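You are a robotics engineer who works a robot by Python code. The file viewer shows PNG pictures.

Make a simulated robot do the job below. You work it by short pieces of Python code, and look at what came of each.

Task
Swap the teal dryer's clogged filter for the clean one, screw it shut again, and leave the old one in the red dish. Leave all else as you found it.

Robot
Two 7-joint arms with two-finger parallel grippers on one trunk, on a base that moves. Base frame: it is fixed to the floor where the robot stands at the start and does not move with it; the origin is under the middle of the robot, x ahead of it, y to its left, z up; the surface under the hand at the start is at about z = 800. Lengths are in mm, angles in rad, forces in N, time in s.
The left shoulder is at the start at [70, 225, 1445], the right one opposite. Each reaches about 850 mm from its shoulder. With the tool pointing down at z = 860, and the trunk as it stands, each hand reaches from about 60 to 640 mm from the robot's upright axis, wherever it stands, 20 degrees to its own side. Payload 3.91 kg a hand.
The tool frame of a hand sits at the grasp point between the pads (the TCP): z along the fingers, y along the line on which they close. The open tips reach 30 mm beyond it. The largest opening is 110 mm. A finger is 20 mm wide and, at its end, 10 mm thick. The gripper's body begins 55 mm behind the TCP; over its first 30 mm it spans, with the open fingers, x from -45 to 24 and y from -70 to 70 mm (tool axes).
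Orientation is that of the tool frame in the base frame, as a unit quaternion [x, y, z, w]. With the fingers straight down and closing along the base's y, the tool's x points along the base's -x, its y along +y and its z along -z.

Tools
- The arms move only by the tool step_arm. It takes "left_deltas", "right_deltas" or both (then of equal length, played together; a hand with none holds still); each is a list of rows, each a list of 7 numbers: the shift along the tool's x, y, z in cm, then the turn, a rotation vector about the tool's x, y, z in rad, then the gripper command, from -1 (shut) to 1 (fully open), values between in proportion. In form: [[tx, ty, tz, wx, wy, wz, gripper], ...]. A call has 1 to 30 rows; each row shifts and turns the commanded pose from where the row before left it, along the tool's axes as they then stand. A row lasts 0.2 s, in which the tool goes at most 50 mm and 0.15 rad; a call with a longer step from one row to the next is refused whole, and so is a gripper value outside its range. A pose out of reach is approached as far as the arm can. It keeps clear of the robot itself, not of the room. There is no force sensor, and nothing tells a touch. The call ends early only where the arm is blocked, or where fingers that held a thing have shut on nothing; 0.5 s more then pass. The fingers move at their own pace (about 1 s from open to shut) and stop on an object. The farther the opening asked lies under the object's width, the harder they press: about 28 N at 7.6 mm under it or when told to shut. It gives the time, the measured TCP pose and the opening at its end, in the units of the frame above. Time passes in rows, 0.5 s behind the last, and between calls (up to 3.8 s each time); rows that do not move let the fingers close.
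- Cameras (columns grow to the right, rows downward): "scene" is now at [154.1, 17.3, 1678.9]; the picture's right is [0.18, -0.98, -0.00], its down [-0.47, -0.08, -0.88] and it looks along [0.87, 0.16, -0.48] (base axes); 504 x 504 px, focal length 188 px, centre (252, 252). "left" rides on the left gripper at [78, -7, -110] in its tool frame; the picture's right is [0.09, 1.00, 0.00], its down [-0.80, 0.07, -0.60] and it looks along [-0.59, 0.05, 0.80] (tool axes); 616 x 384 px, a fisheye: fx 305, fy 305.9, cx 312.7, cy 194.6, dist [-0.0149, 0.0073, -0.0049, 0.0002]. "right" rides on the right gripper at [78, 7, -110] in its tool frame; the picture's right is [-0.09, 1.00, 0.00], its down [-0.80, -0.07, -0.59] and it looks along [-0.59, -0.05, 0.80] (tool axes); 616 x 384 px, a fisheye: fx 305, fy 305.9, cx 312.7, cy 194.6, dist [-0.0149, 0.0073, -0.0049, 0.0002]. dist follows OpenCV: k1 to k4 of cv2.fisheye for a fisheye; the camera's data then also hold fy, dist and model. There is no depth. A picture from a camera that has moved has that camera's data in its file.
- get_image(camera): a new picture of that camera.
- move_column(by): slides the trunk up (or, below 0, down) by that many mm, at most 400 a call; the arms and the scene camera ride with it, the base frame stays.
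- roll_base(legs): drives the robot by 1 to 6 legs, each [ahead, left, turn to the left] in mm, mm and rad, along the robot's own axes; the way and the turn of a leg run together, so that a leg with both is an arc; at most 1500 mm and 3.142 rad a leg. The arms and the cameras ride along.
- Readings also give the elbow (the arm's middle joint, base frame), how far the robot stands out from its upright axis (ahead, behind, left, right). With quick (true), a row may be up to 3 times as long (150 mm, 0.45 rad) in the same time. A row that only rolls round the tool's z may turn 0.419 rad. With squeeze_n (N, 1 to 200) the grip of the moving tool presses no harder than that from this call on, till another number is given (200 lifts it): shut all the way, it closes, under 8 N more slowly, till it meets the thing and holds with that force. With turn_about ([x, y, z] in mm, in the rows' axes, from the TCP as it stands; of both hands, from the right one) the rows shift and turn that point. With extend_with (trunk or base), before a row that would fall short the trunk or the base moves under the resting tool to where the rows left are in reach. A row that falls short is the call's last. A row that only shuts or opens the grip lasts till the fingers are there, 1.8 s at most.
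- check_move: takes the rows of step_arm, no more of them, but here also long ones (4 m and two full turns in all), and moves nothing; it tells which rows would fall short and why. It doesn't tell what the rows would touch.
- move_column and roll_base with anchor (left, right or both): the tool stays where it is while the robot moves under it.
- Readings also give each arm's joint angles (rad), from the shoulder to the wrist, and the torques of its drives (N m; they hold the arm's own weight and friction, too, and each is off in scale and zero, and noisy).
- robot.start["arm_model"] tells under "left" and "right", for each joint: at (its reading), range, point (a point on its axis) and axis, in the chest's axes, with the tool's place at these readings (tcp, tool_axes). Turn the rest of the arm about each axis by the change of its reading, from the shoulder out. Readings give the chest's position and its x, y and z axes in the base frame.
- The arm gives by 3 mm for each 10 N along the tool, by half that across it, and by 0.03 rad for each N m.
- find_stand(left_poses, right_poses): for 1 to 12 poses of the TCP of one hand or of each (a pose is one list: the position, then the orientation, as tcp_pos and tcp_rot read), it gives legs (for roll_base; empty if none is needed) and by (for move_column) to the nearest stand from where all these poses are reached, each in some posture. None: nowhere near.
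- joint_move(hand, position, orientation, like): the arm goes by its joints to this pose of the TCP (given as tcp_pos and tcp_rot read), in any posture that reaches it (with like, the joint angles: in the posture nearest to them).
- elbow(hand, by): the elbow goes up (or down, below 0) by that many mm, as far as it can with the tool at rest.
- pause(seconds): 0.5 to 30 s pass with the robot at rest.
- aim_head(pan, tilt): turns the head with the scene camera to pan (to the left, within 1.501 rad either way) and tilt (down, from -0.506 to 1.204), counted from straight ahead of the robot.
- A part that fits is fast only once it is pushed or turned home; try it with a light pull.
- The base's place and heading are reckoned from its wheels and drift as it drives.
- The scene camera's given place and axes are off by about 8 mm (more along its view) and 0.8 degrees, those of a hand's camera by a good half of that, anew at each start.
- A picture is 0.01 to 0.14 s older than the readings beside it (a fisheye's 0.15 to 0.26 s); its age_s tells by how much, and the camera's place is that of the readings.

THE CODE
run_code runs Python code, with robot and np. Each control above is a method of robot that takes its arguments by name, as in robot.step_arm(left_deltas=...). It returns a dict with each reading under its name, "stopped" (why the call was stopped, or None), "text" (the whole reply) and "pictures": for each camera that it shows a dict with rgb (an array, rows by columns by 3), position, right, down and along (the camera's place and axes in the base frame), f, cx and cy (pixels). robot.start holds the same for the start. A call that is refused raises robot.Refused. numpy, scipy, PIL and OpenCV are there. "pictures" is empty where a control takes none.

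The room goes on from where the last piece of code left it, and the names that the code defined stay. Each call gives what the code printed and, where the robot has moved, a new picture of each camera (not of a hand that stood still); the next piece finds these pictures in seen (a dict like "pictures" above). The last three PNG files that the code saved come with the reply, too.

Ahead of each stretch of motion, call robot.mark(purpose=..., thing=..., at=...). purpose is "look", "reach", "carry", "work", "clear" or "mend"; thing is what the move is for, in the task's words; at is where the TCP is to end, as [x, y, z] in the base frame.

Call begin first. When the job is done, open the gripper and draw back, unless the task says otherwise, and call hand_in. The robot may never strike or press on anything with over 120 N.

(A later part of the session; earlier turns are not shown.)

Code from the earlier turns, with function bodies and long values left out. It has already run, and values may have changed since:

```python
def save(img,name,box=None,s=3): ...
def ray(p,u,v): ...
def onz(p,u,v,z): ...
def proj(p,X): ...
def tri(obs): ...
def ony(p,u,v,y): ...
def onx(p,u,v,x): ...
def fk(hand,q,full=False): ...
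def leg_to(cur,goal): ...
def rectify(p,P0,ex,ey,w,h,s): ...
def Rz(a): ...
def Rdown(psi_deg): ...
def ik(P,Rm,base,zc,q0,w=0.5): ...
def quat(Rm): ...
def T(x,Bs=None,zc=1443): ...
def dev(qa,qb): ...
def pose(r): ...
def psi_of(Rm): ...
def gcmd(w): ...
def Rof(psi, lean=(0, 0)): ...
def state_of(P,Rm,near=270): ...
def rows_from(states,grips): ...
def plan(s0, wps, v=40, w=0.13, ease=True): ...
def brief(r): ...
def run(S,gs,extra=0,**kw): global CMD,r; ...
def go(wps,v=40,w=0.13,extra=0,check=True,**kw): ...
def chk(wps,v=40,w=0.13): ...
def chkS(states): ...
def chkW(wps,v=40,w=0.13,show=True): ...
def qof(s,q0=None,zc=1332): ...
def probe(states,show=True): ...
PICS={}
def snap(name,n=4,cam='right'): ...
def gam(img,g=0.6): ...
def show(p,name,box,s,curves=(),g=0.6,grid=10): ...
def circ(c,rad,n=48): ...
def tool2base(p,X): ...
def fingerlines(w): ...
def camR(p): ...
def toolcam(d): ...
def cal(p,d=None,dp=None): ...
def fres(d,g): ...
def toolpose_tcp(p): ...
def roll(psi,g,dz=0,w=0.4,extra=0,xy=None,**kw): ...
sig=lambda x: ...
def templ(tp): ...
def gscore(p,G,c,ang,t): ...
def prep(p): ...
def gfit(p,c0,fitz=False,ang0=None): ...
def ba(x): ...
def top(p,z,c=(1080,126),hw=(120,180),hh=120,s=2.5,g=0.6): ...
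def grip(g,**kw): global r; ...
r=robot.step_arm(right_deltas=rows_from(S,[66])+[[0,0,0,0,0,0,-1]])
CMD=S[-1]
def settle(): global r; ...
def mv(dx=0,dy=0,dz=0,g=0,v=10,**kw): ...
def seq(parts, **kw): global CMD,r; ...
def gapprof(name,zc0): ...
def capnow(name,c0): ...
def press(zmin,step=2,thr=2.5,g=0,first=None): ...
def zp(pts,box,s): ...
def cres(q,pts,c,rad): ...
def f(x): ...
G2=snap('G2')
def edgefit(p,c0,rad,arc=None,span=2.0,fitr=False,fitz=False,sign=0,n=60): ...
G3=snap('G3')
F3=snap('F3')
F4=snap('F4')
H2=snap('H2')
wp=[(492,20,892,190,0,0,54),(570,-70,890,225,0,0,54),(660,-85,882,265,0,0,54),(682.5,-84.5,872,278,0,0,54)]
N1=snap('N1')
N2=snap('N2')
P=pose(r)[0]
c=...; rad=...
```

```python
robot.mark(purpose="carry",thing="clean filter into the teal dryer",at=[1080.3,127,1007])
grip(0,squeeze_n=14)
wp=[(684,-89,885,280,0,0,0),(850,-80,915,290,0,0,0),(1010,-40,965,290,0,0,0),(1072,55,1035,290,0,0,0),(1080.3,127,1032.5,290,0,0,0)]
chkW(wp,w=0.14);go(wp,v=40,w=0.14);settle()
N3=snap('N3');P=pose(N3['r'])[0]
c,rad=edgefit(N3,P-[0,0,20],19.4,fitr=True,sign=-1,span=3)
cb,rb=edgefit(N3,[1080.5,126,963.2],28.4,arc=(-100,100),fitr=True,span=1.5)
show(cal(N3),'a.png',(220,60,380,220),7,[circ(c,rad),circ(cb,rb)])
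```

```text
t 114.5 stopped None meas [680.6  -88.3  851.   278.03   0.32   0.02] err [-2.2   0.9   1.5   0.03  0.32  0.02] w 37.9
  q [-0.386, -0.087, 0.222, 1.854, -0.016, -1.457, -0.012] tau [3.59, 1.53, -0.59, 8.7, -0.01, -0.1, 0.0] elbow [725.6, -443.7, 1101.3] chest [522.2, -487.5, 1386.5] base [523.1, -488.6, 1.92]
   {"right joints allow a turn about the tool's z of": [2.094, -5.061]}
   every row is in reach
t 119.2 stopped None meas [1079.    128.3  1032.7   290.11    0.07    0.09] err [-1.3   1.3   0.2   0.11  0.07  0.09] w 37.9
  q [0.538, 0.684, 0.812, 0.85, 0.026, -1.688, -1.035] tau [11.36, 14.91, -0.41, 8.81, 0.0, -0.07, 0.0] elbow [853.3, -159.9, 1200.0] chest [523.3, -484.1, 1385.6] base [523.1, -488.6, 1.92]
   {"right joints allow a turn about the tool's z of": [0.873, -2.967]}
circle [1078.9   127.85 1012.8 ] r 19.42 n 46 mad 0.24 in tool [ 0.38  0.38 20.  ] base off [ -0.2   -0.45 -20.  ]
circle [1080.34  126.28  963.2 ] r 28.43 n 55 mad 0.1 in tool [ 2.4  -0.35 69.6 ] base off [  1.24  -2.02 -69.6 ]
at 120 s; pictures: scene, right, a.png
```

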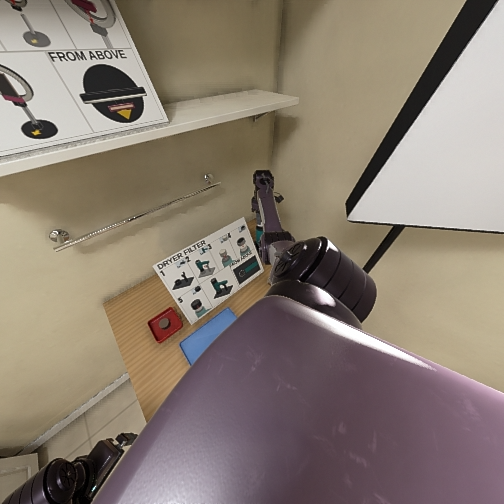

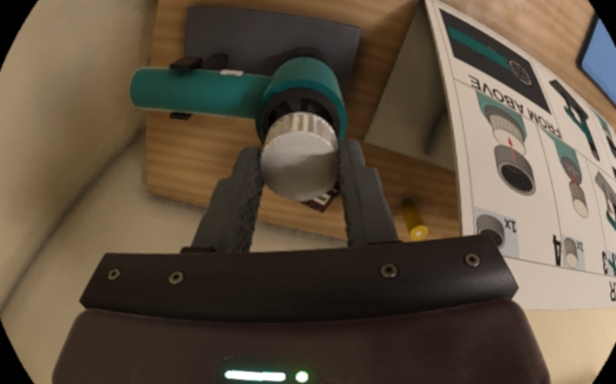

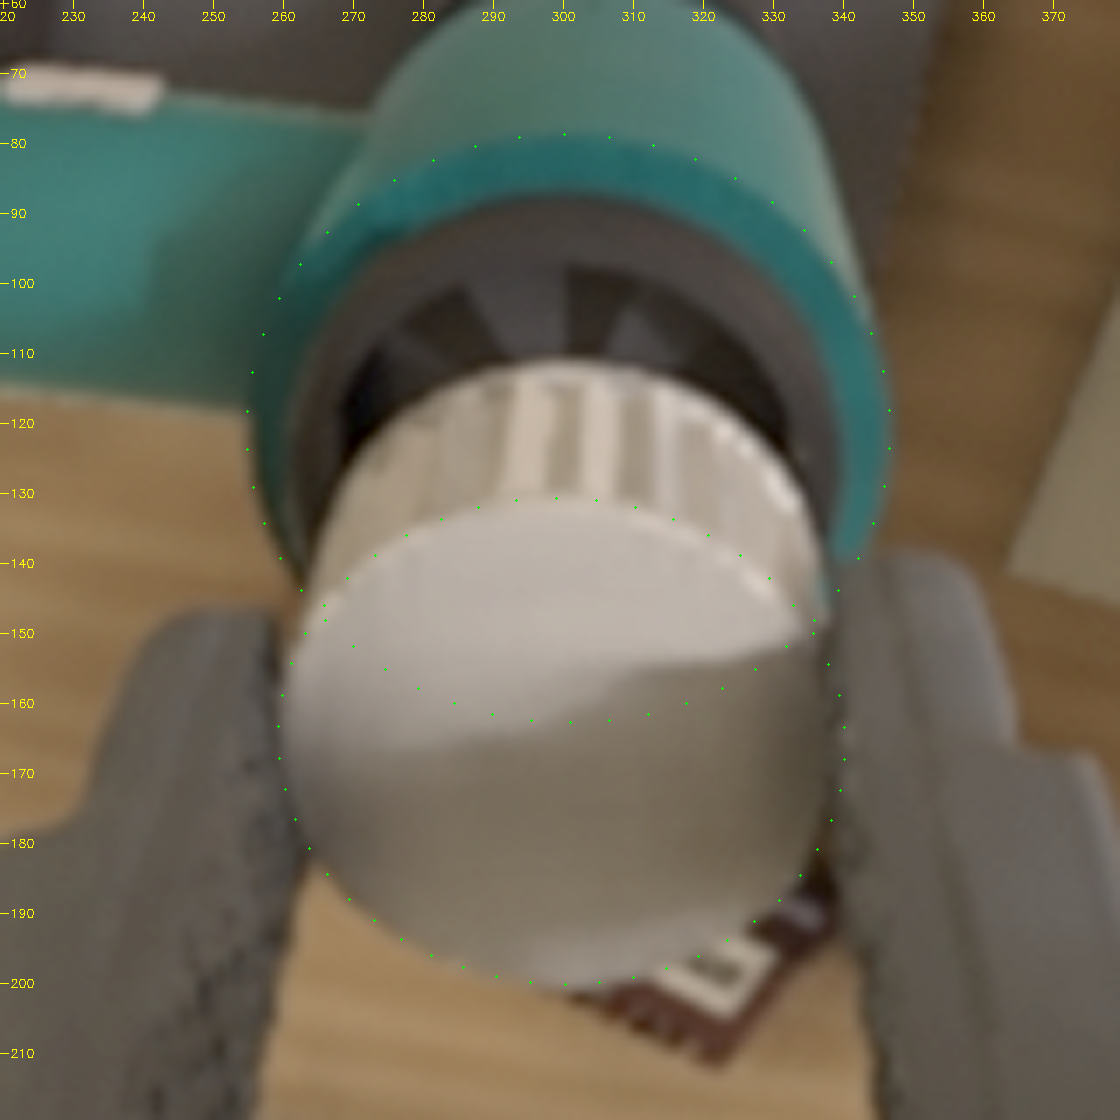

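```python
mv(1.2,-1.7,-9.5,v=5);settle()
N4=snap('N4');P=pose(N4['r'])[0]
c,rad=edgefit(N4,P-[0,0,20],19.4,fitr=True,sign=-1,span=3)
cb,rb=edgefit(N4,[1080.5,126,963.2],28.4,arc=(-100,100),fitr=True,span=1.5)
def both(p,c,rad,arc,**k): return edgefit(p,c,rad,arc=arc,fitz=True,span=1.5,**k)
print('new');both(N4,[1080.5,126,963.2],28.3,(-100,100));edgefit(N4,P-[0,0,46],19.4,arc=(-65,65))
print('old, lifted');Po=pose(F4['r'])[0];both(F4,[1080.5,126,963.2],28.3,(-100,100));edgefit(F4,Po-[0,0,46],19.4,arc=(-65,65))
print('old, seated');both(F3,[1080.5,126,963.2],28.3,(-80,80))
show(cal(N4),'a.png',(220,60,380,220),7,[circ(c,rad),circ(cb,rb)])
```

```text
t 121.5 stopped None meas [1081.3   125.   1023.2   290.11    0.07    0.09] err [-0.2  -0.3   0.2   0.11  0.07  0.09] w 37.9
  q [0.527, 0.682, 0.822, 0.84, 0.024, -1.67, -1.038] tau [11.11, 15.48, -0.34, 8.61, -0.16, -0.11, -0.02] elbow [856.2, -161.3, 1201.2] chest [523.3, -484.2, 1385.6] base [523.1, -488.6, 1.92]
   {"right joints allow a turn about the tool's z of": [5.061, -2.967]}
circle [1081.37  124.42 1003.3 ] r 19.37 n 48 mad 0.24 in tool [ 0.43  0.31 20.  ] base off [ -0.13  -0.48 -20.  ]
circle [1081.1   124.89  963.2 ] r 28.19 n 55 mad 0.1 in tool [-0.06  0.48 60.1 ] base off [ -0.4   -0.01 -60.1 ]
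new
circle [1081.04  125.19  962.53] r 28.3 n 55 mad 0.11 in tool [-0.35  0.43 60.77] base off [ -0.46   0.29 -60.77]
circle [1081.38  125.13  977.3 ] r 19.4 n 60 mad 0.1 in tool [-0.2   0.11 46.  ] base off [ -0.12   0.23 -46.  ]
old, lifted
circle [1080.84  125.97  964.84] r 28.3 n 52 mad 0.1 in tool [-0.29  0.08 69.46] base off [ -0.06   0.17 -69.46]
circle [1080.31  126.84  988.3 ] r 19.4 n 53 mad 0.08 in tool [-1.25  0.26 46.  ] base off [ -0.59   1.04 -46.  ]
old, seated
circle [1080.85  126.39  963.38] r 28.3 n 54 mad 0.1 in tool [-1.11 -0.27 45.22] base off [ -0.05   1.09 -45.22]
at 122 s; pictures: scene, right, a.png
```

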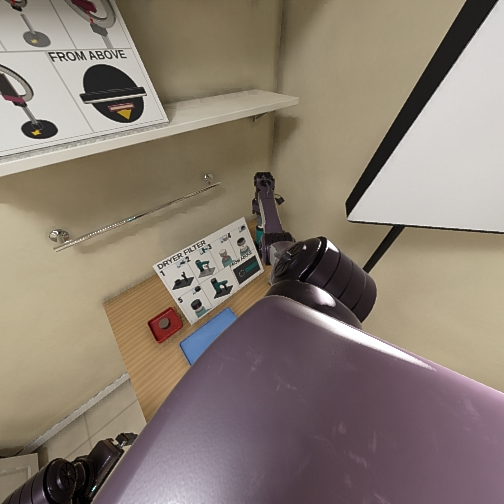

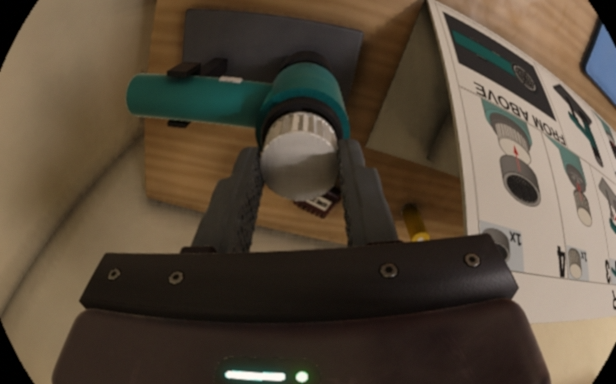

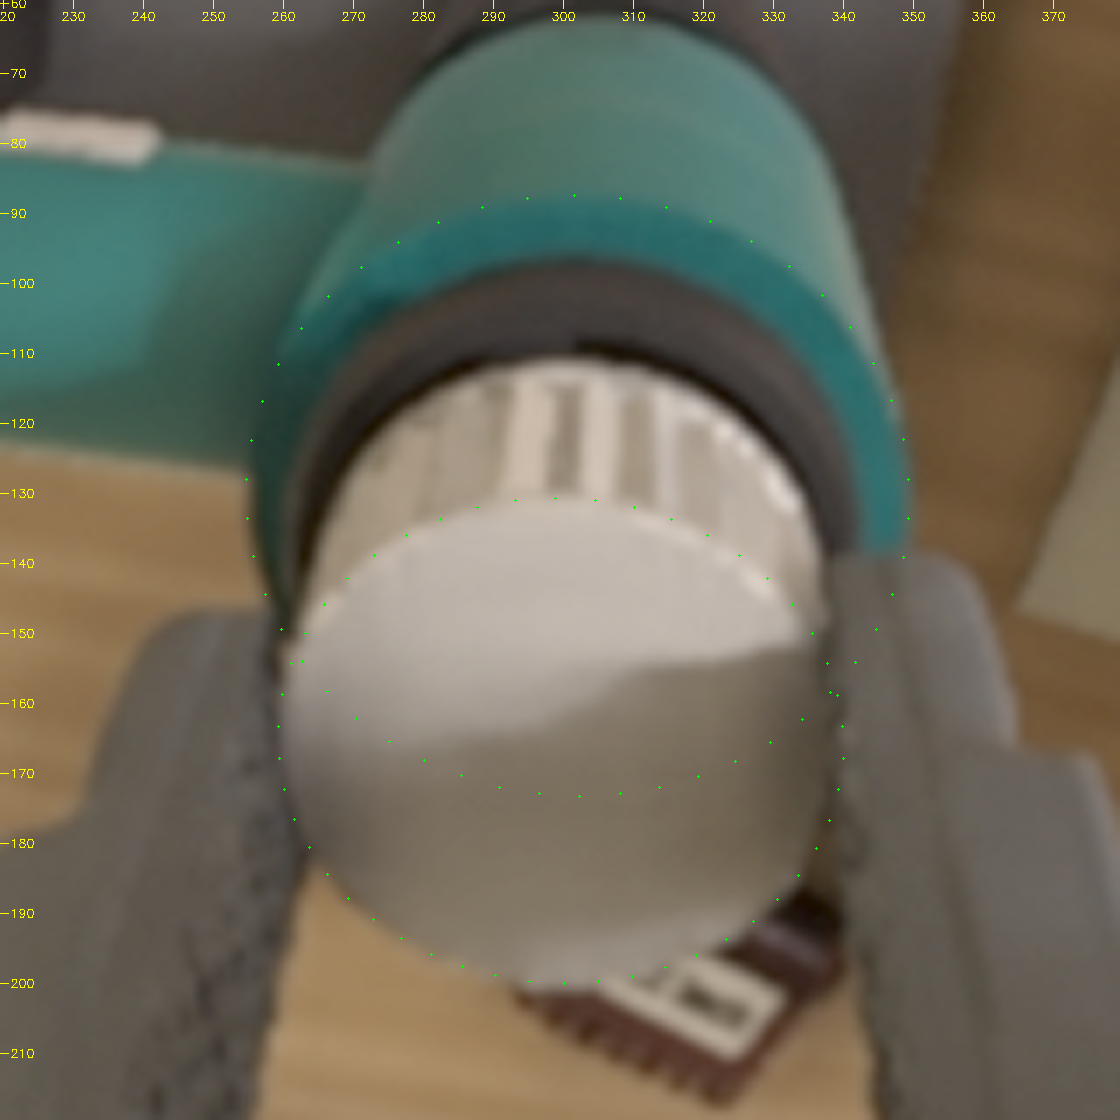

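```python
mv(-0.2,0,1004.5-CMD[2],v=5)
press(1002,thr=3.0)
N5=snap('N5');P=pose(N5['r'])[0]
c,rad=edgefit(N5,P-[0,0,20],19.4,fitz=True,sign=-1,span=3)
cb,rb=both(N5,[1080.5,126,963.2],28.3,(-80,80))
show(cal(N5),'a.png',(220,70,380,220),7,[circ(c,rad),circ(cb,rb)])
```

```text
t 123.2 stopped None meas [1081.3   125.5  1007.7   290.2     0.23    0.12] err [0.   0.2  3.2  0.2  0.23 0.12] w 37.9
  q [0.529, 0.682, 0.822, 0.791, 0.021, -1.62, -1.037] tau [10.42, 13.23, -0.68, 6.65, -0.15, 0.08, 0.06] elbow [855.6, -160.1, 1199.2] chest [523.7, -485.0, 1385.4] base [523.1, -488.6, 1.92]
   {"right joints allow a turn about the tool's z of": [4.887, -2.967]}
circle [1081.3   124.87  988.13] r 19.4 n 51 mad 0.23 in tool [ 0.61  0.31 19.57] base off [ -0.    -0.63 -19.57]
circle [1080.71  125.59  962.07] r 28.3 n 54 mad 0.1 in tool [-0.25  0.72 45.62] base off [ -0.59   0.09 -45.63]
at 123 s; pictures: scene, right, a.png
```

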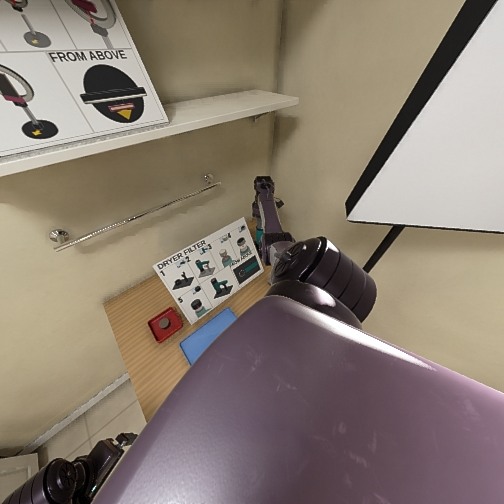

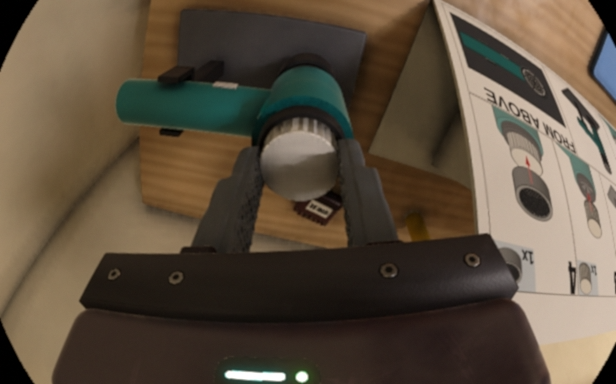

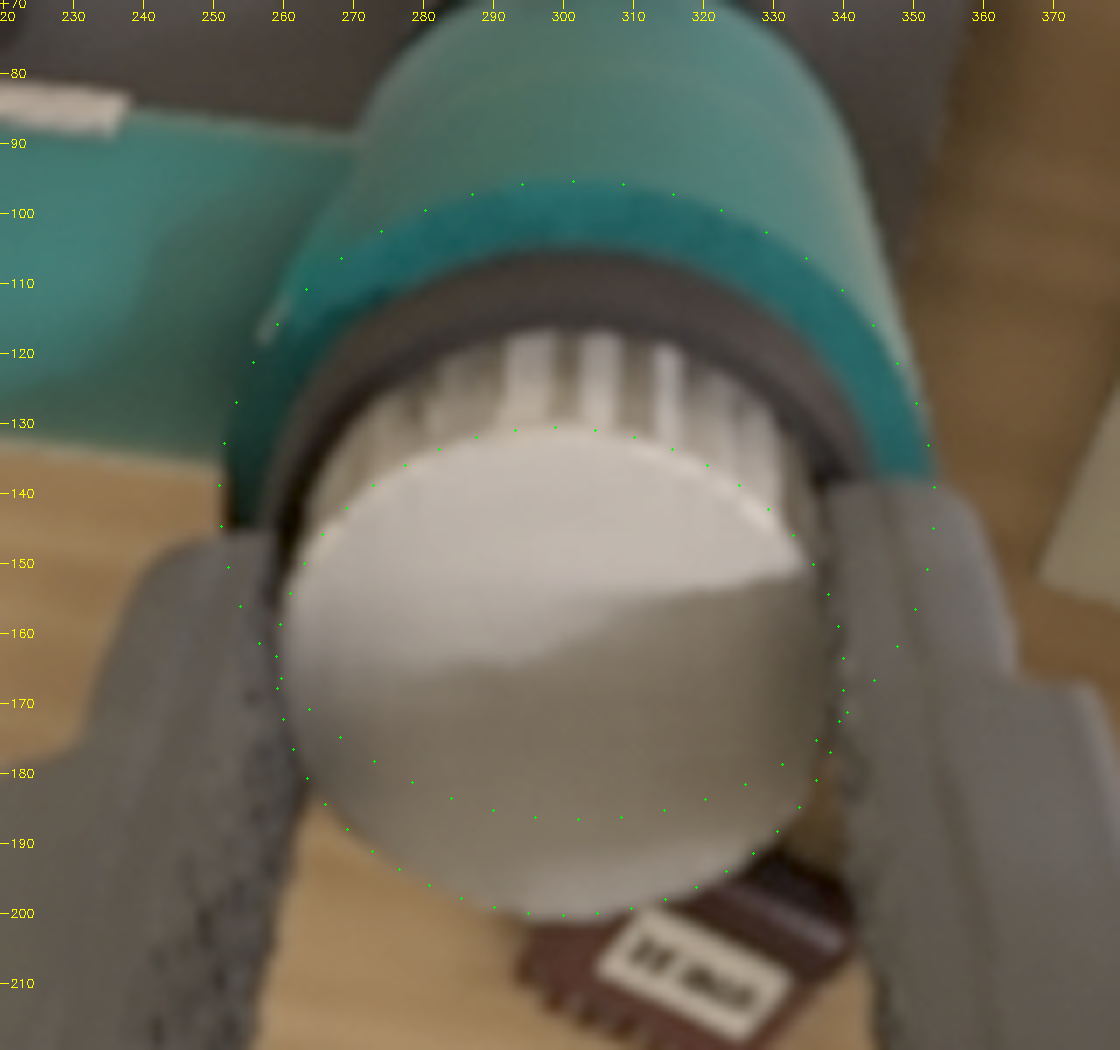

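```python
robot.mark(purpose="clear",thing="clean filter",at=[1081.3,125.3,1032])
t=CMD.copy()
seq([('go',[(t[0],t[1],1007,290,0,0,54)],5,0.14),('grip',54),('go',[(t[0],t[1],1032,290,0,0,54)],15,0.14)])
N6=snap('N6')
c,rad=edgefit(N6,[1081,125.3,988.3],19.4,fitz=True,sign=-1,span=2);cb,rb=both(N6,[1080.5,126,963.2],28.3,(-100,100))
show(cal(N6),'a.png',(220,60,380,220),6,[circ(c,rad),circ(cb,rb)])
robot.mark(purpose="reach",thing="teal dryer's mesh guard",at=[970,-70,833])
wp=[(1072,55,1034,290,0,0,60),(1022,-32,950,290,0,0,60),(972,-69,872,290,0,0,60),(970,-70,852,290,0,0,60)]
seq([('go',wp,40,0.14),('go',[(970,-70,832.8,290,0,0,60)],12,0.14)]);settle()
G6=snap('G6');P=pose(G6['r'])[0];edgefit(G6,P-[0,0,16.3],22.6,fitz=True)
```

```text
t 124.6 stopped None meas [1079.5   124.4  1033.4   290.04    0.32    0.06] err [-1.8  -0.9   1.4   0.04  0.32  0.06] w 53.8
  q [0.525, 0.681, 0.822, 0.867, 0.019, -1.695, -1.033] tau [11.08, 14.78, -0.51, 8.11, -0.1, -0.04, -0.02] elbow [855.6, -159.1, 1199.0] chest [523.1, -485.7, 1385.4] base [523.1, -488.6, 1.92]
   {"right joints allow a turn about the tool's z of": [0.873, -2.967]}
circle [1080.05  124.23  992.34] r 19.4 n 58 mad 0.12 in tool [ 0.31 -0.23 41.06] base off [  0.55  -0.17 -41.06]
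circle [1079.14  125.19  966.54] r 28.3 n 57 mad 0.09 in tool [-0.93  0.44 66.86] base off [ -0.36   0.79 -66.86]
t 127.6 stopped None meas [968.1  -69.6  834.1  289.95  -0.04  -0.25] err [-1.9   0.4   1.3  -0.05 -0.04 -0.25] w 60.3
  q [0.002, 0.005, 1.107, 1.452, -0.007, -1.457, -1.098] tau [4.97, 8.74, -0.65, 8.58, 0.02, -0.04, 0.03] elbow [726.1, -331.9, 1085.5] chest [522.3, -487.3, 1386.0] base [523.1, -488.6, 1.92]
   {"right joints allow a turn about the tool's z of": [6.283, -4.363]}
circle [968.89 -70.98 817.15] r 22.6 n 59 mad 0.09 in tool [ 1.48 -0.18 17.35] base off [  0.69  -1.38 -17.35]
at 128 s; pictures: scene, right, a.png
```

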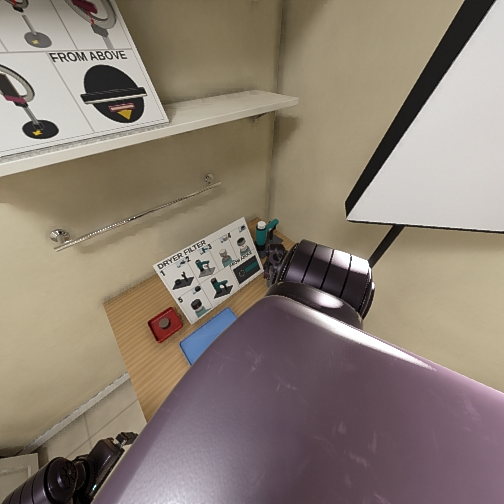

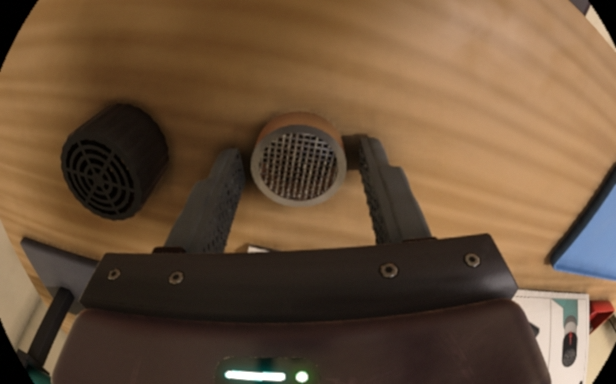

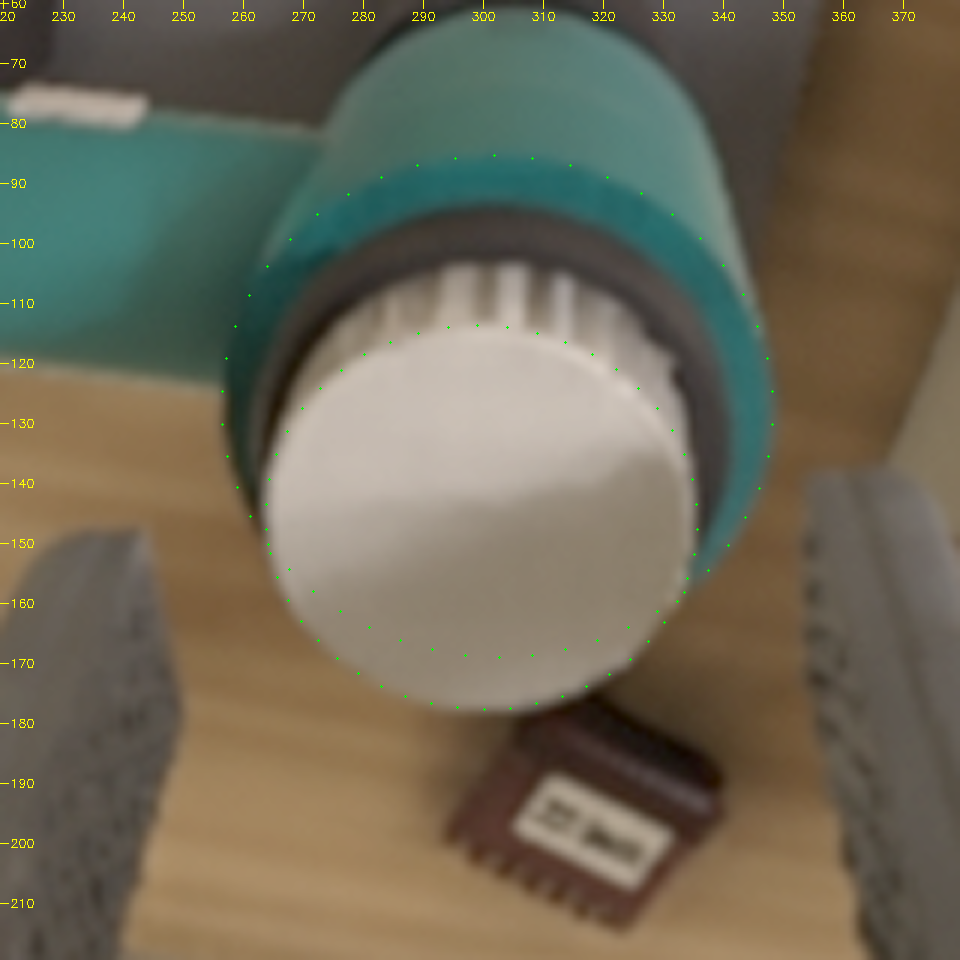

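```python
robot.mark(purpose="carry",thing="teal dryer's mesh guard",at=[1081,125.5,1008])
seq([('go',[(970.6,-71.3,832.2,290,0,0,56)],5,0.14),('grip',0)],squeeze_n=16)
wp=[(972,-69,872,290,0,0,0),(1022,-32,960,290,0,0,0),(1072,55,1036,290,0,0,0),(1081.2,125.3,1033,290,0,0,0)]
seq([('go',wp,40,0.14),('go',[(1081.2,125.3,1026,290,0,0,0)],5,0.14)]);settle()
G7=snap('G7');P=pose(G7['r'])[0]
c,rad=edgefit(G7,P-[0,0,16.3],22.6,fitz=True);cb,rb=both(G7,[1080.5,126,963.2],28.3,(-100,100))
print('old seated');Po=pose(G3['r'])[0];edgefit(G3,Po-[0,0,16.3],22.6,fitz=True);both(G3,[1080.5,126,963.2],28.3,(-80,80))
print('old seated, open');edgefit(G2,Po-[0,0,16.3],22.6,fitz=True);both(G2,[1080.5,126,963.2],28.3,(-90,90))
show(cal(G7),'a.png',(220,60,380,220),7,[circ(c,rad),circ(cb,rb)])
```

```text
t 129.7 stopped None meas [968.8  -71.1  834.3  289.95   0.12  -0.23] err [-1.8   0.2   2.1  -0.05  0.12 -0.23] w 44.3
  q [0.0, 0.005, 1.107, 1.452, -0.009, -1.457, -1.098] tau [5.41, 8.8, -0.38, 8.04, -0.14, -0.06, -0.04] elbow [726.1, -331.9, 1085.5] chest [522.2, -487.3, 1386.0] base [523.1, -488.6, 1.92]
   {"right joints allow a turn about the tool's z of": [6.283, -4.363]}
t 132.6 stopped None meas [1080.8   126.9  1027.1   289.95    0.12   -0.23] err [-0.4   1.6   1.1  -0.05  0.12 -0.23] w 44.3
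  q [0.534, 0.688, 0.813, 0.838, 0.04, -1.679, -1.049] tau [11.21, 14.71, -0.19, 8.78, -0.1, -0.13, -0.03] elbow [854.5, -158.2, 1200.6] chest [523.7, -484.8, 1385.1] base [523.1, -488.6, 1.92]
   {"right joints allow a turn about the tool's z of": [1.047, -2.967]}
circle [1080.29  125.9  1010.82] r 22.6 n 53 mad 0.1 in tool [-0.39  0.02 16.47] base off [ -0.11   0.3  -16.48]
circle [1079.91  125.49  964.02] r 28.3 n 58 mad 0.11 in tool [-0.34  0.54 63.28] base off [ -0.49  -0.11 -63.28]
old seated
circle [1080.24  125.02  991.95] r 22.6 n 57 mad 0.15 in tool [ 0.23 -0.05 16.15] base off [  0.14  -0.18 -16.15]
circle [1080.26  125.19  962.67] r 28.3 n 55 mad 0.1 in tool [ 0.11 -0.08 45.43] base off [  0.16  -0.01 -45.43]
old seated, open
circle [1080.53  124.84  991.4 ] r 22.6 n 55 mad 0.12 in tool [ 0.28 -0.38 16.2 ] base off [  0.43  -0.16 -16.2 ]
circle [1080.5   125.33  962.26] r 28.3 n 54 mad 0.1 in tool [-0.23 -0.56 45.34] base off [  0.4    0.33 -45.34]
at 133 s; pictures: scene, right, a.png
```

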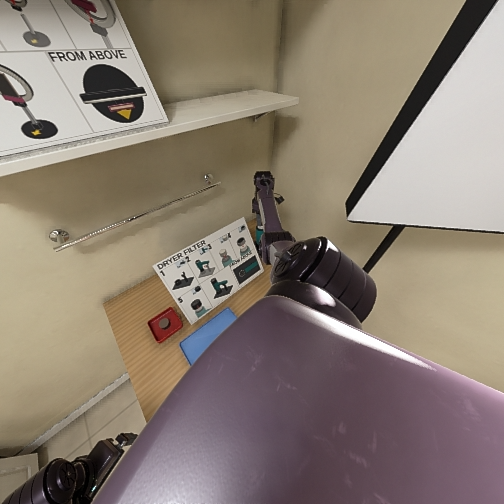

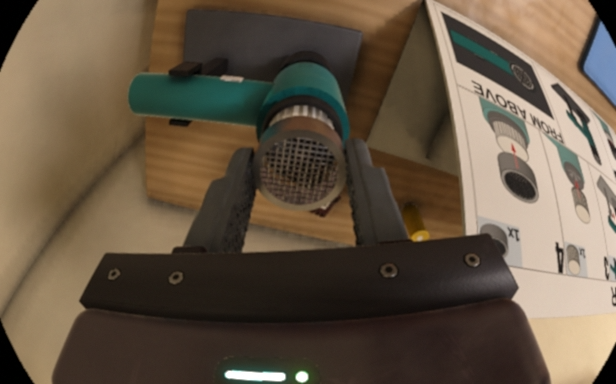

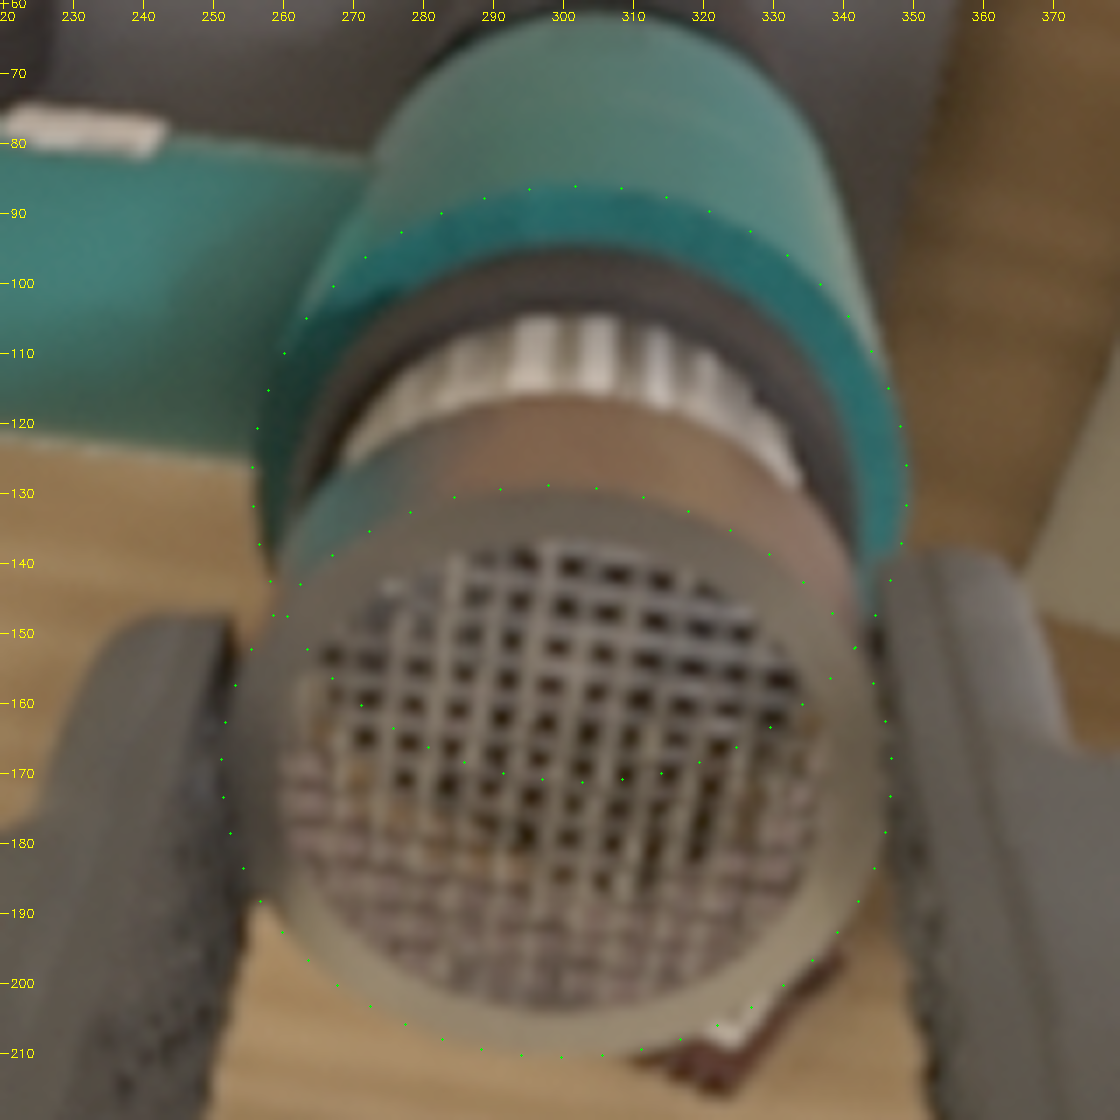

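```python
for n in ('G3','G4','G5','G6','G7'):
    p=PICS[n];P=pose(p['r'])[0];print(n)
    c,rad=edgefit(p,P-[0,0,16.5],22.6,fitz=True);c2,_=edgefit(p,c-[0,0,17],22.6,arc=(-55,55),span=1.5);print('   bottom-top',c2-c)
```

```text
G3
circle [1080.23  125.02  991.94] r 22.6 n 57 mad 0.18 in tool [ 0.23 -0.03 16.16] base off [  0.13  -0.18 -16.16]
circle [1080.01  125.28  974.94] r 22.6 n 60 mad 0.01 in tool [-0.07  0.11 33.16] base off [ -0.09   0.08 -33.16]
   bottom-top [ -0.22   0.27 -17.  ]
G4
circle [1079.23  125.23 1017.85] r 22.6 n 58 mad 0.14 in tool [ 0.1  -0.03 16.45] base off [  0.03  -0.07 -16.45]
circle [1079.06  125.45 1000.85] r 22.6 n 52 mad 0.18 in tool [-0.13  0.04 33.45] base off [ -0.14   0.15 -33.45]
   bottom-top [ -0.17   0.21 -17.  ]
G5
circle [968.88 -71.05 817.37] r 22.6 n 58 mad 0.1 in tool [ 0.32  0.14 16.03] base off [ -0.02  -0.35 -16.03]
circle [968.78 -70.84 800.37] r 22.6 n 59 mad 0.08 in tool [ 0.09  0.15 33.03] base off [ -0.12  -0.14 -33.03]
   bottom-top [ -0.1    0.22 -17.  ]
G6
circle [968.89 -70.98 817.16] r 22.6 n 59 mad 0.09 in tool [ 1.48 -0.18 17.35] base off [  0.69  -1.38 -17.34]
circle [968.75 -70.86 800.16] r 22.6 n 58 mad 0.1 in tool [ 1.27 -0.1  34.35] base off [  0.55  -1.26 -34.34]
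   bottom-top [ -0.14   0.12 -17.  ]
G7
circle [1080.29  125.89 1010.85] r 22.6 n 53 mad 0.11 in tool [-0.38  0.02 16.45] base off [ -0.11   0.29 -16.45]
circle [1080.31  126.27  993.85] r 22.6 n 55 mad 0.1 in tool [-0.81 -0.12 33.45] base off [ -0.09   0.67 -33.45]
   bottom-top [  0.02   0.38 -17.  ]
at 133 s; pictures: none, as the robot has not moved
```

```python
t=CMD.copy()
seq([('go',[(t[0],t[1]-0.7,1023,290,0,0,0),(t[0],t[1]-0.7,1016,290,0,0,0)],4,0.14)])
if r['right_tcp_pos'][2]-CMD[2]<3.2:
    mv(dz=1004.8-CMD[2],v=4); press(1002,thr=3.0)
G8=snap('G8');P=pose(G8['r'])[0]
c,rad=edgefit(G8,P-[0,0,16.3],22.6,fitz=True);cb,rb=both(G8,[1080.5,126,963.2],28.3,(-80,80));print('guard-body',c-cb)
show(cal(G8),'a.png',(220,70,380,220),7,[circ(c,rad),circ(cb,rb)])
```

```text
t 134.1 stopped None meas [1078.2   125.1  1016.5   289.95    0.12   -0.23] err [-3.    0.5   0.5  -0.05  0.12 -0.23] w 44.3
  q [0.529, 0.682, 0.817, 0.817, 0.038, -1.655, -1.049] tau [11.08, 14.95, -0.26, 8.76, -0.09, -0.02, -0.02] elbow [854.5, -160.2, 1198.8] chest [523.7, -485.1, 1385.1] base [523.1, -488.6, 1.92]
   {"right joints allow a turn about the tool's z of": [5.061, -2.967]}
t 135.3 stopped None meas [1079.5   125.1  1008.    289.95    0.03   -0.16] err [-1.7   0.5   3.2  -0.05  0.03 -0.16] w 44.3
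  q [0.532, 0.686, 0.817, 0.784, 0.037, -1.623, -1.047] tau [10.3, 13.21, -0.88, 7.3, -0.04, 0.1, 0.05] elbow [852.9, -159.4, 1202.7] chest [523.9, -485.7, 1385.0] base [523.1, -488.6, 1.92]
   {"right joints allow a turn about the tool's z of": [4.887, -2.967]}
circle [1079.42  125.18  991.94] r 22.6 n 55 mad 0.12 in tool [-0.15  0.04 16.06] base off [ -0.08   0.08 -16.06]
circle [1078.98  125.51  963.14] r 28.3 n 58 mad 0.09 in tool [-0.69  0.33 44.86] base off [ -0.52   0.41 -44.86]
guard-body [ 0.44 -0.33 28.8 ]
at 135 s; pictures: scene, right, a.png
```

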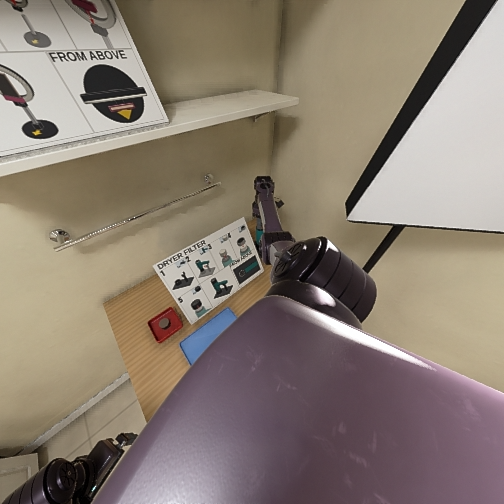

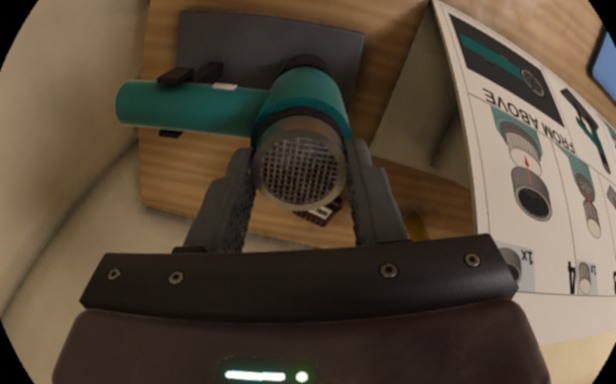

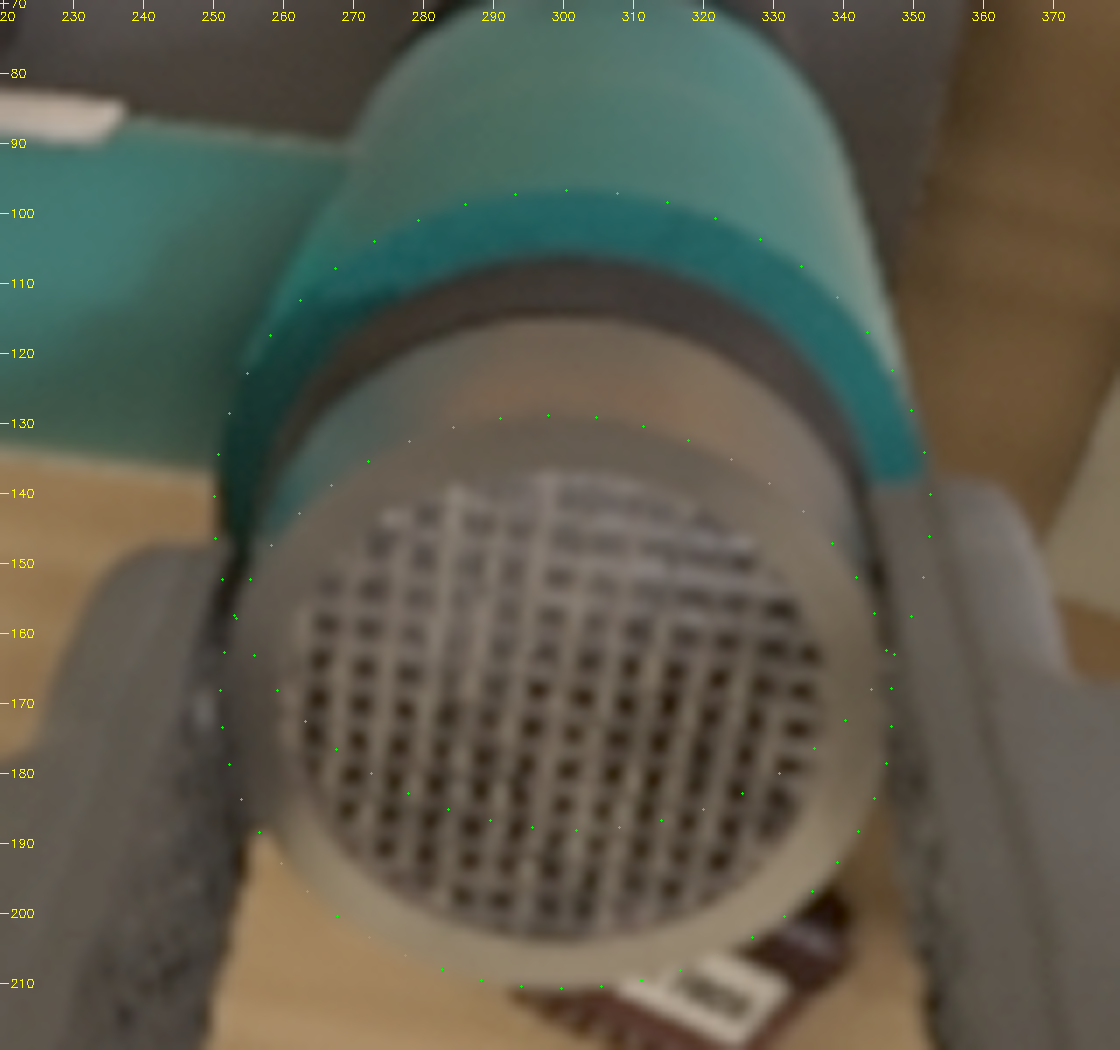

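```python
robot.mark(purpose="clear",thing="teal dryer's mesh guard",at=[1081.2,124.6,1034])
t=CMD.copy()
seq([('go',[(t[0],t[1],1007.2,290,0,0,62)],5,0.14),('grip',62),('go',[(t[0],t[1],1034,290,0,0,62)],15,0.14)])
G9=snap('G9')
c,rad=edgefit(G9,[1080,125.3,994],22.6,fitz=True,span=2.5);cb,rb=both(G9,[1080,126,965],28.3,(-100,100));print('guard-body',c-cb)
show(cal(G9),'a.png',(220,60,380,220),6,[circ(c,rad),circ(cb,rb)])
robot.mark(purpose="reach",thing="teal dryer's cap",at=[1070.5,-51,842.5])
wp=[(1078,50,1036,292,0,0,72),(1072,-25,960,297,0,0,72),(1070.7,-51,885,300,0,0,72),(1070.7,-51,870,300,0,0,72)]
seq([('go',wp,40,0.14),('go',[(1070.7,-51,842,300,0,0,72)],14,0.14)]);settle()
capnow('K2',[1069.65,-50.5,834])
```

```text
t 136.6 stopped None meas [1080.1   124.2  1035.1   289.95    0.12   -0.23] err [-1.1  -0.4   1.1  -0.05  0.12 -0.23] w 62.5
  q [0.527, 0.684, 0.817, 0.867, 0.035, -1.703, -1.044] tau [11.52, 15.5, -0.46, 8.15, -0.1, -0.06, -0.03] elbow [852.5, -160.5, 1197.4] chest [524.5, -485.2, 1385.2] base [523.1, -488.6, 1.92]
   {"right joints allow a turn about the tool's z of": [0.873, -2.967]}
circle [1080.55  125.12  995.76] r 22.6 n 58 mad 0.1 in tool [-0.88 -0.71 39.33] base off [  0.45   0.92 -39.34]
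circle [1080.45  124.89  966.76] r 28.3 n 56 mad 0.09 in tool [-0.83 -0.52 68.34] base off [  0.35   0.69 -68.34]
guard-body [ 0.09  0.22 29.01]
t 139.4 stopped None meas [1069.5  -50.8  842.6  300.     0.    -0. ] err [-1.2  0.2  0.6 -0.   0.  -0. ] w 72.5
  q [0.089, 0.297, 1.225, 1.117, -0.106, -1.424, -1.309] tau [5.41, 13.23, -0.46, 8.6, -0.03, 0.02, 0.01] elbow [799.5, -280.1, 1106.0] chest [523.4, -485.4, 1384.1] base [523.1, -488.6, 1.92]
   {"right joints allow a turn about the tool's z of": [6.283, -3.84]}
K2 cap [1069.99  -50.48  833.44] ang 56.7 score -0.91 in tool [ 0.05 -0.51  9.46]
at 140 s; pictures: scene, right, a.png
```

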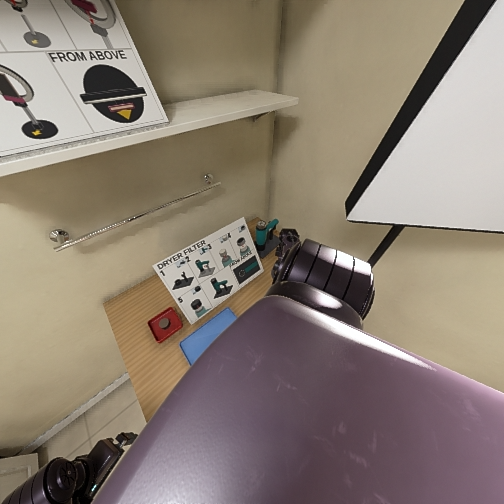

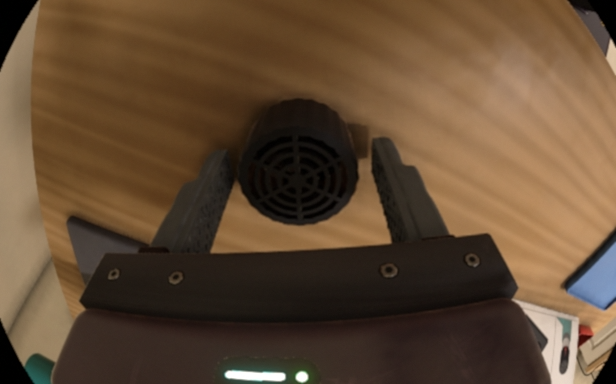

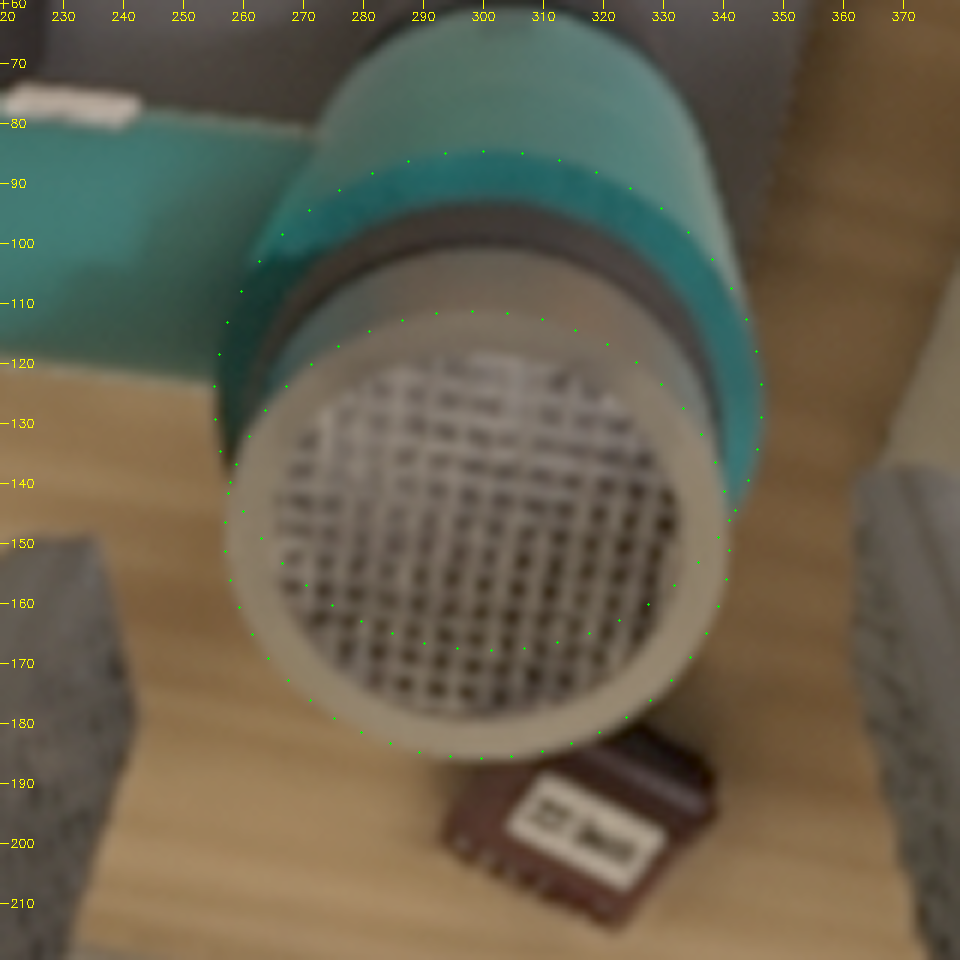

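```python
robot.mark(purpose="carry",thing="teal dryer's cap",at=[1081,126,1011])
grip(0,squeeze_n=200)
wp=[(1070.7,-51,880,301,0,0,0),(1072,-25,970,332,0,0,0),(1078,55,1053,375,0,0,0),(1081,125.8,1053,398,0,0,0)]
chkW(wp,w=0.14)
seq([('go',wp,38,0.14),('go',[(1081,125.8,1040,398,0,0,0)],7,0.14)]);settle()
p,c,a=capnow('M0',pose(r)[0]-[0,0,9.3])
cb,rb=both(p,[1080,125.5,963.2],28.3,(-95,95));cb2,_=edgefit(p,[1080,125.5,963],28.3,arc=(-95,95),span=1.5);print('body-cap',cb-c,cb2-c)
show(cal(p),'a.png',(220,50,380,230),6,[circ(c,28),circ(cb,rb)])
print('reference while lifting off');pj=PICS['J1'];cj,_,_=gfit(cal(pj),[1080.4,125.85,1024.5],True);cbj,_=both(pj,[1080,125.5,964],28.3,(-85,85));print(cbj-cj)
```

```text
t 141.0 stopped None meas [1069.8   -50.3   842.6   299.9    -0.02   -0.26] err [-0.9   0.7   0.6  -0.1  -0.02 -0.26] w 56.3
  q [0.091, 0.302, 1.222, 1.11, -0.105, -1.424, -1.307] tau [5.45, 13.34, -0.5, 8.01, -0.11, -0.01, 0.01] elbow [796.7, -281.9, 1105.2] chest [523.3, -485.6, 1384.1] base [523.1, -488.6, 1.92]
   {"right joints allow a turn about the tool's z of": [6.283, -3.84]}
   every row is in reach
t 145.1 stopped None meas [1079.8   126.3  1039.5   397.92   -0.15    0.07] err [-1.2   0.5  -0.5  -0.08 -0.15  0.07] w 56.3
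  q [0.564, 0.759, 0.916, 0.754, -0.654, -1.681, -2.342] tau [10.89, 16.02, -0.19, 8.5, -0.17, -0.08, -0.01] elbow [874.9, -158.5, 1221.5] chest [524.2, -485.2, 1385.7] base [523.1, -488.6, 1.92]
   {"right joints allow a turn about the tool's z of": [2.967, -1.222]}
M0 cap [1079.44  125.71 1030.76] ang 34.4 score -0.91 in tool [-0.75 -0.08  9.24]
circle [1079.86  124.84  963.11] r 28.3 n 56 mad 0.1 in tool [-0.87  1.04 76.89] base off [ -0.24  -1.26 -76.89]
circle [1079.85  124.83  963.  ] r 28.3 n 56 mad 0.1 in tool [-0.88  1.04 77.  ] base off [ -0.25  -1.27 -77.  ]
body-cap [  0.42  -0.87 -67.65] [  0.41  -0.88 -67.76]
reference while lifting off
circle [1079.8   124.55  961.62] r 28.3 n 55 mad 0.08 in tool [-0.97  0.65 71.78] base off [ -0.5   -1.15 -71.78]
[ -0.61  -1.3  -62.89]
at 146 s; pictures: scene, right, a.png
```

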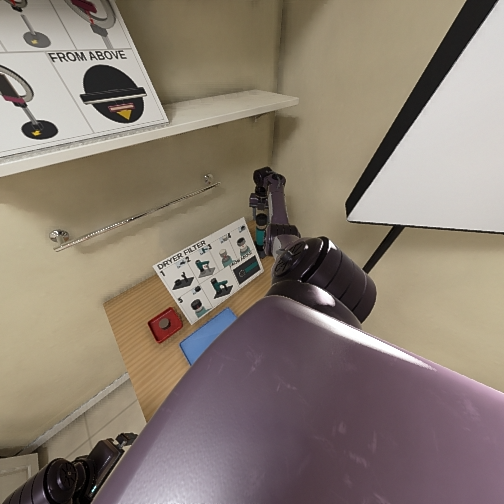

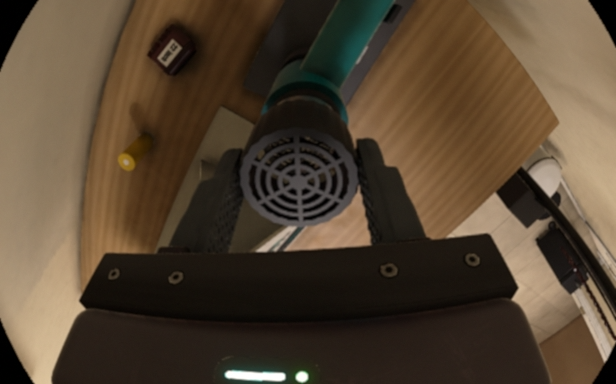

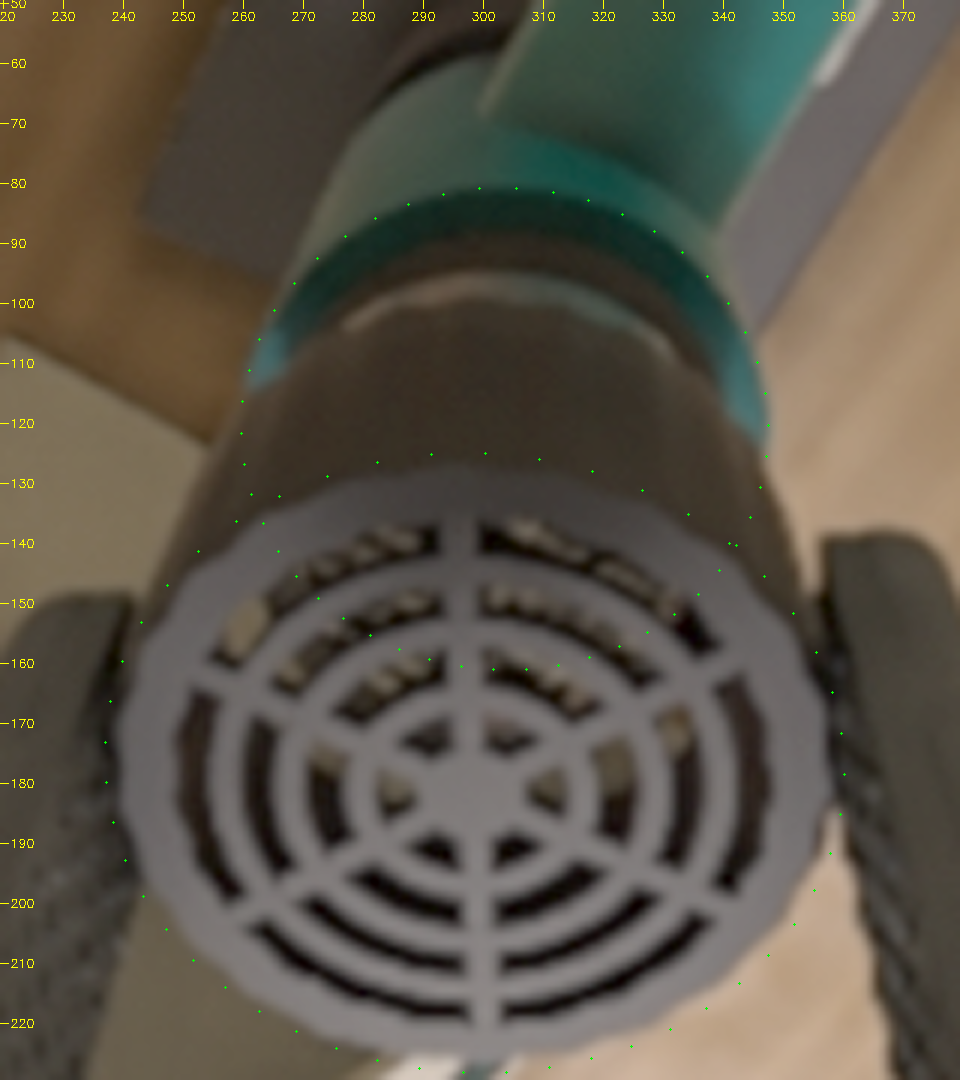

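```python
seq([('go',[(1081.3,125.1,1035,398,0,0,0),(1081.3,125.1,1020,398,0,0,0)],6,0.14)])
if r['right_tcp_pos'][2]-CMD[2]<3.2:
    mv(dz=1009-CMD[2],v=4); press(1005,thr=2.8)
p,c,a=capnow('M1',pose(r)[0]-[0,0,9.3]);gapprof('M1',c[2])
show(cal(p),'a.png',(220,50,380,230),6)
```

```text
t 146.8 stopped None meas [1080.4   126.4  1021.2   397.92   -0.15    0.07] err [-0.9   1.3   1.2  -0.08 -0.15  0.07] w 56.3
  q [0.545, 0.766, 0.892, 0.707, -0.639, -1.618, -2.346] tau [10.58, 15.84, -0.19, 8.65, -0.05, 0.03, 0.02] elbow [873.9, -161.6, 1217.3] chest [524.3, -485.3, 1385.7] base [523.1, -488.6, 1.92]
   {"right joints allow a turn about the tool's z of": [6.283, -1.047]}
t 147.8 stopped None meas [1081.2   126.4  1011.1   397.92   -0.15    0.07] err [-0.1   1.3   2.1  -0.08 -0.15  0.07] w 56.3
  q [0.539, 0.773, 0.876, 0.675, -0.627, -1.585, -2.351] tau [9.61, 15.5, 0.2, 7.21, -0.07, 0.07, -0.05] elbow [879.3, -161.5, 1218.2] chest [523.9, -485.6, 1385.7] base [523.1, -488.6, 1.92]
   {"right joints allow a turn about the tool's z of": [6.283, -1.047]}
t 148.2 stopped None meas [1081.    126.3  1011.1   397.92   -0.04    0.11] err [-0.3   1.2   4.1  -0.08 -0.04  0.11] w 56.3
  q [0.539, 0.777, 0.873, 0.67, -0.623, -1.58, -2.351] tau [9.2, 13.65, -0.38, 5.77, 0.05, 0.06, -0.04] elbow [878.8, -162.3, 1220.2] chest [522.7, -485.2, 1386.2] base [523.1, -488.6, 1.92]
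   {"right joints allow a turn about the tool's z of": [6.283, -1.047]}
M1 cap [1080.48  126.01 1002.01] ang 34.4 score -0.84 in tool [-0.6  -0.07  9.09]
M1 capz 1002.0 dark at -40.5 teal starts -43.41 -> body top z 958.6
at 148 s; pictures: scene, right, a.png
```

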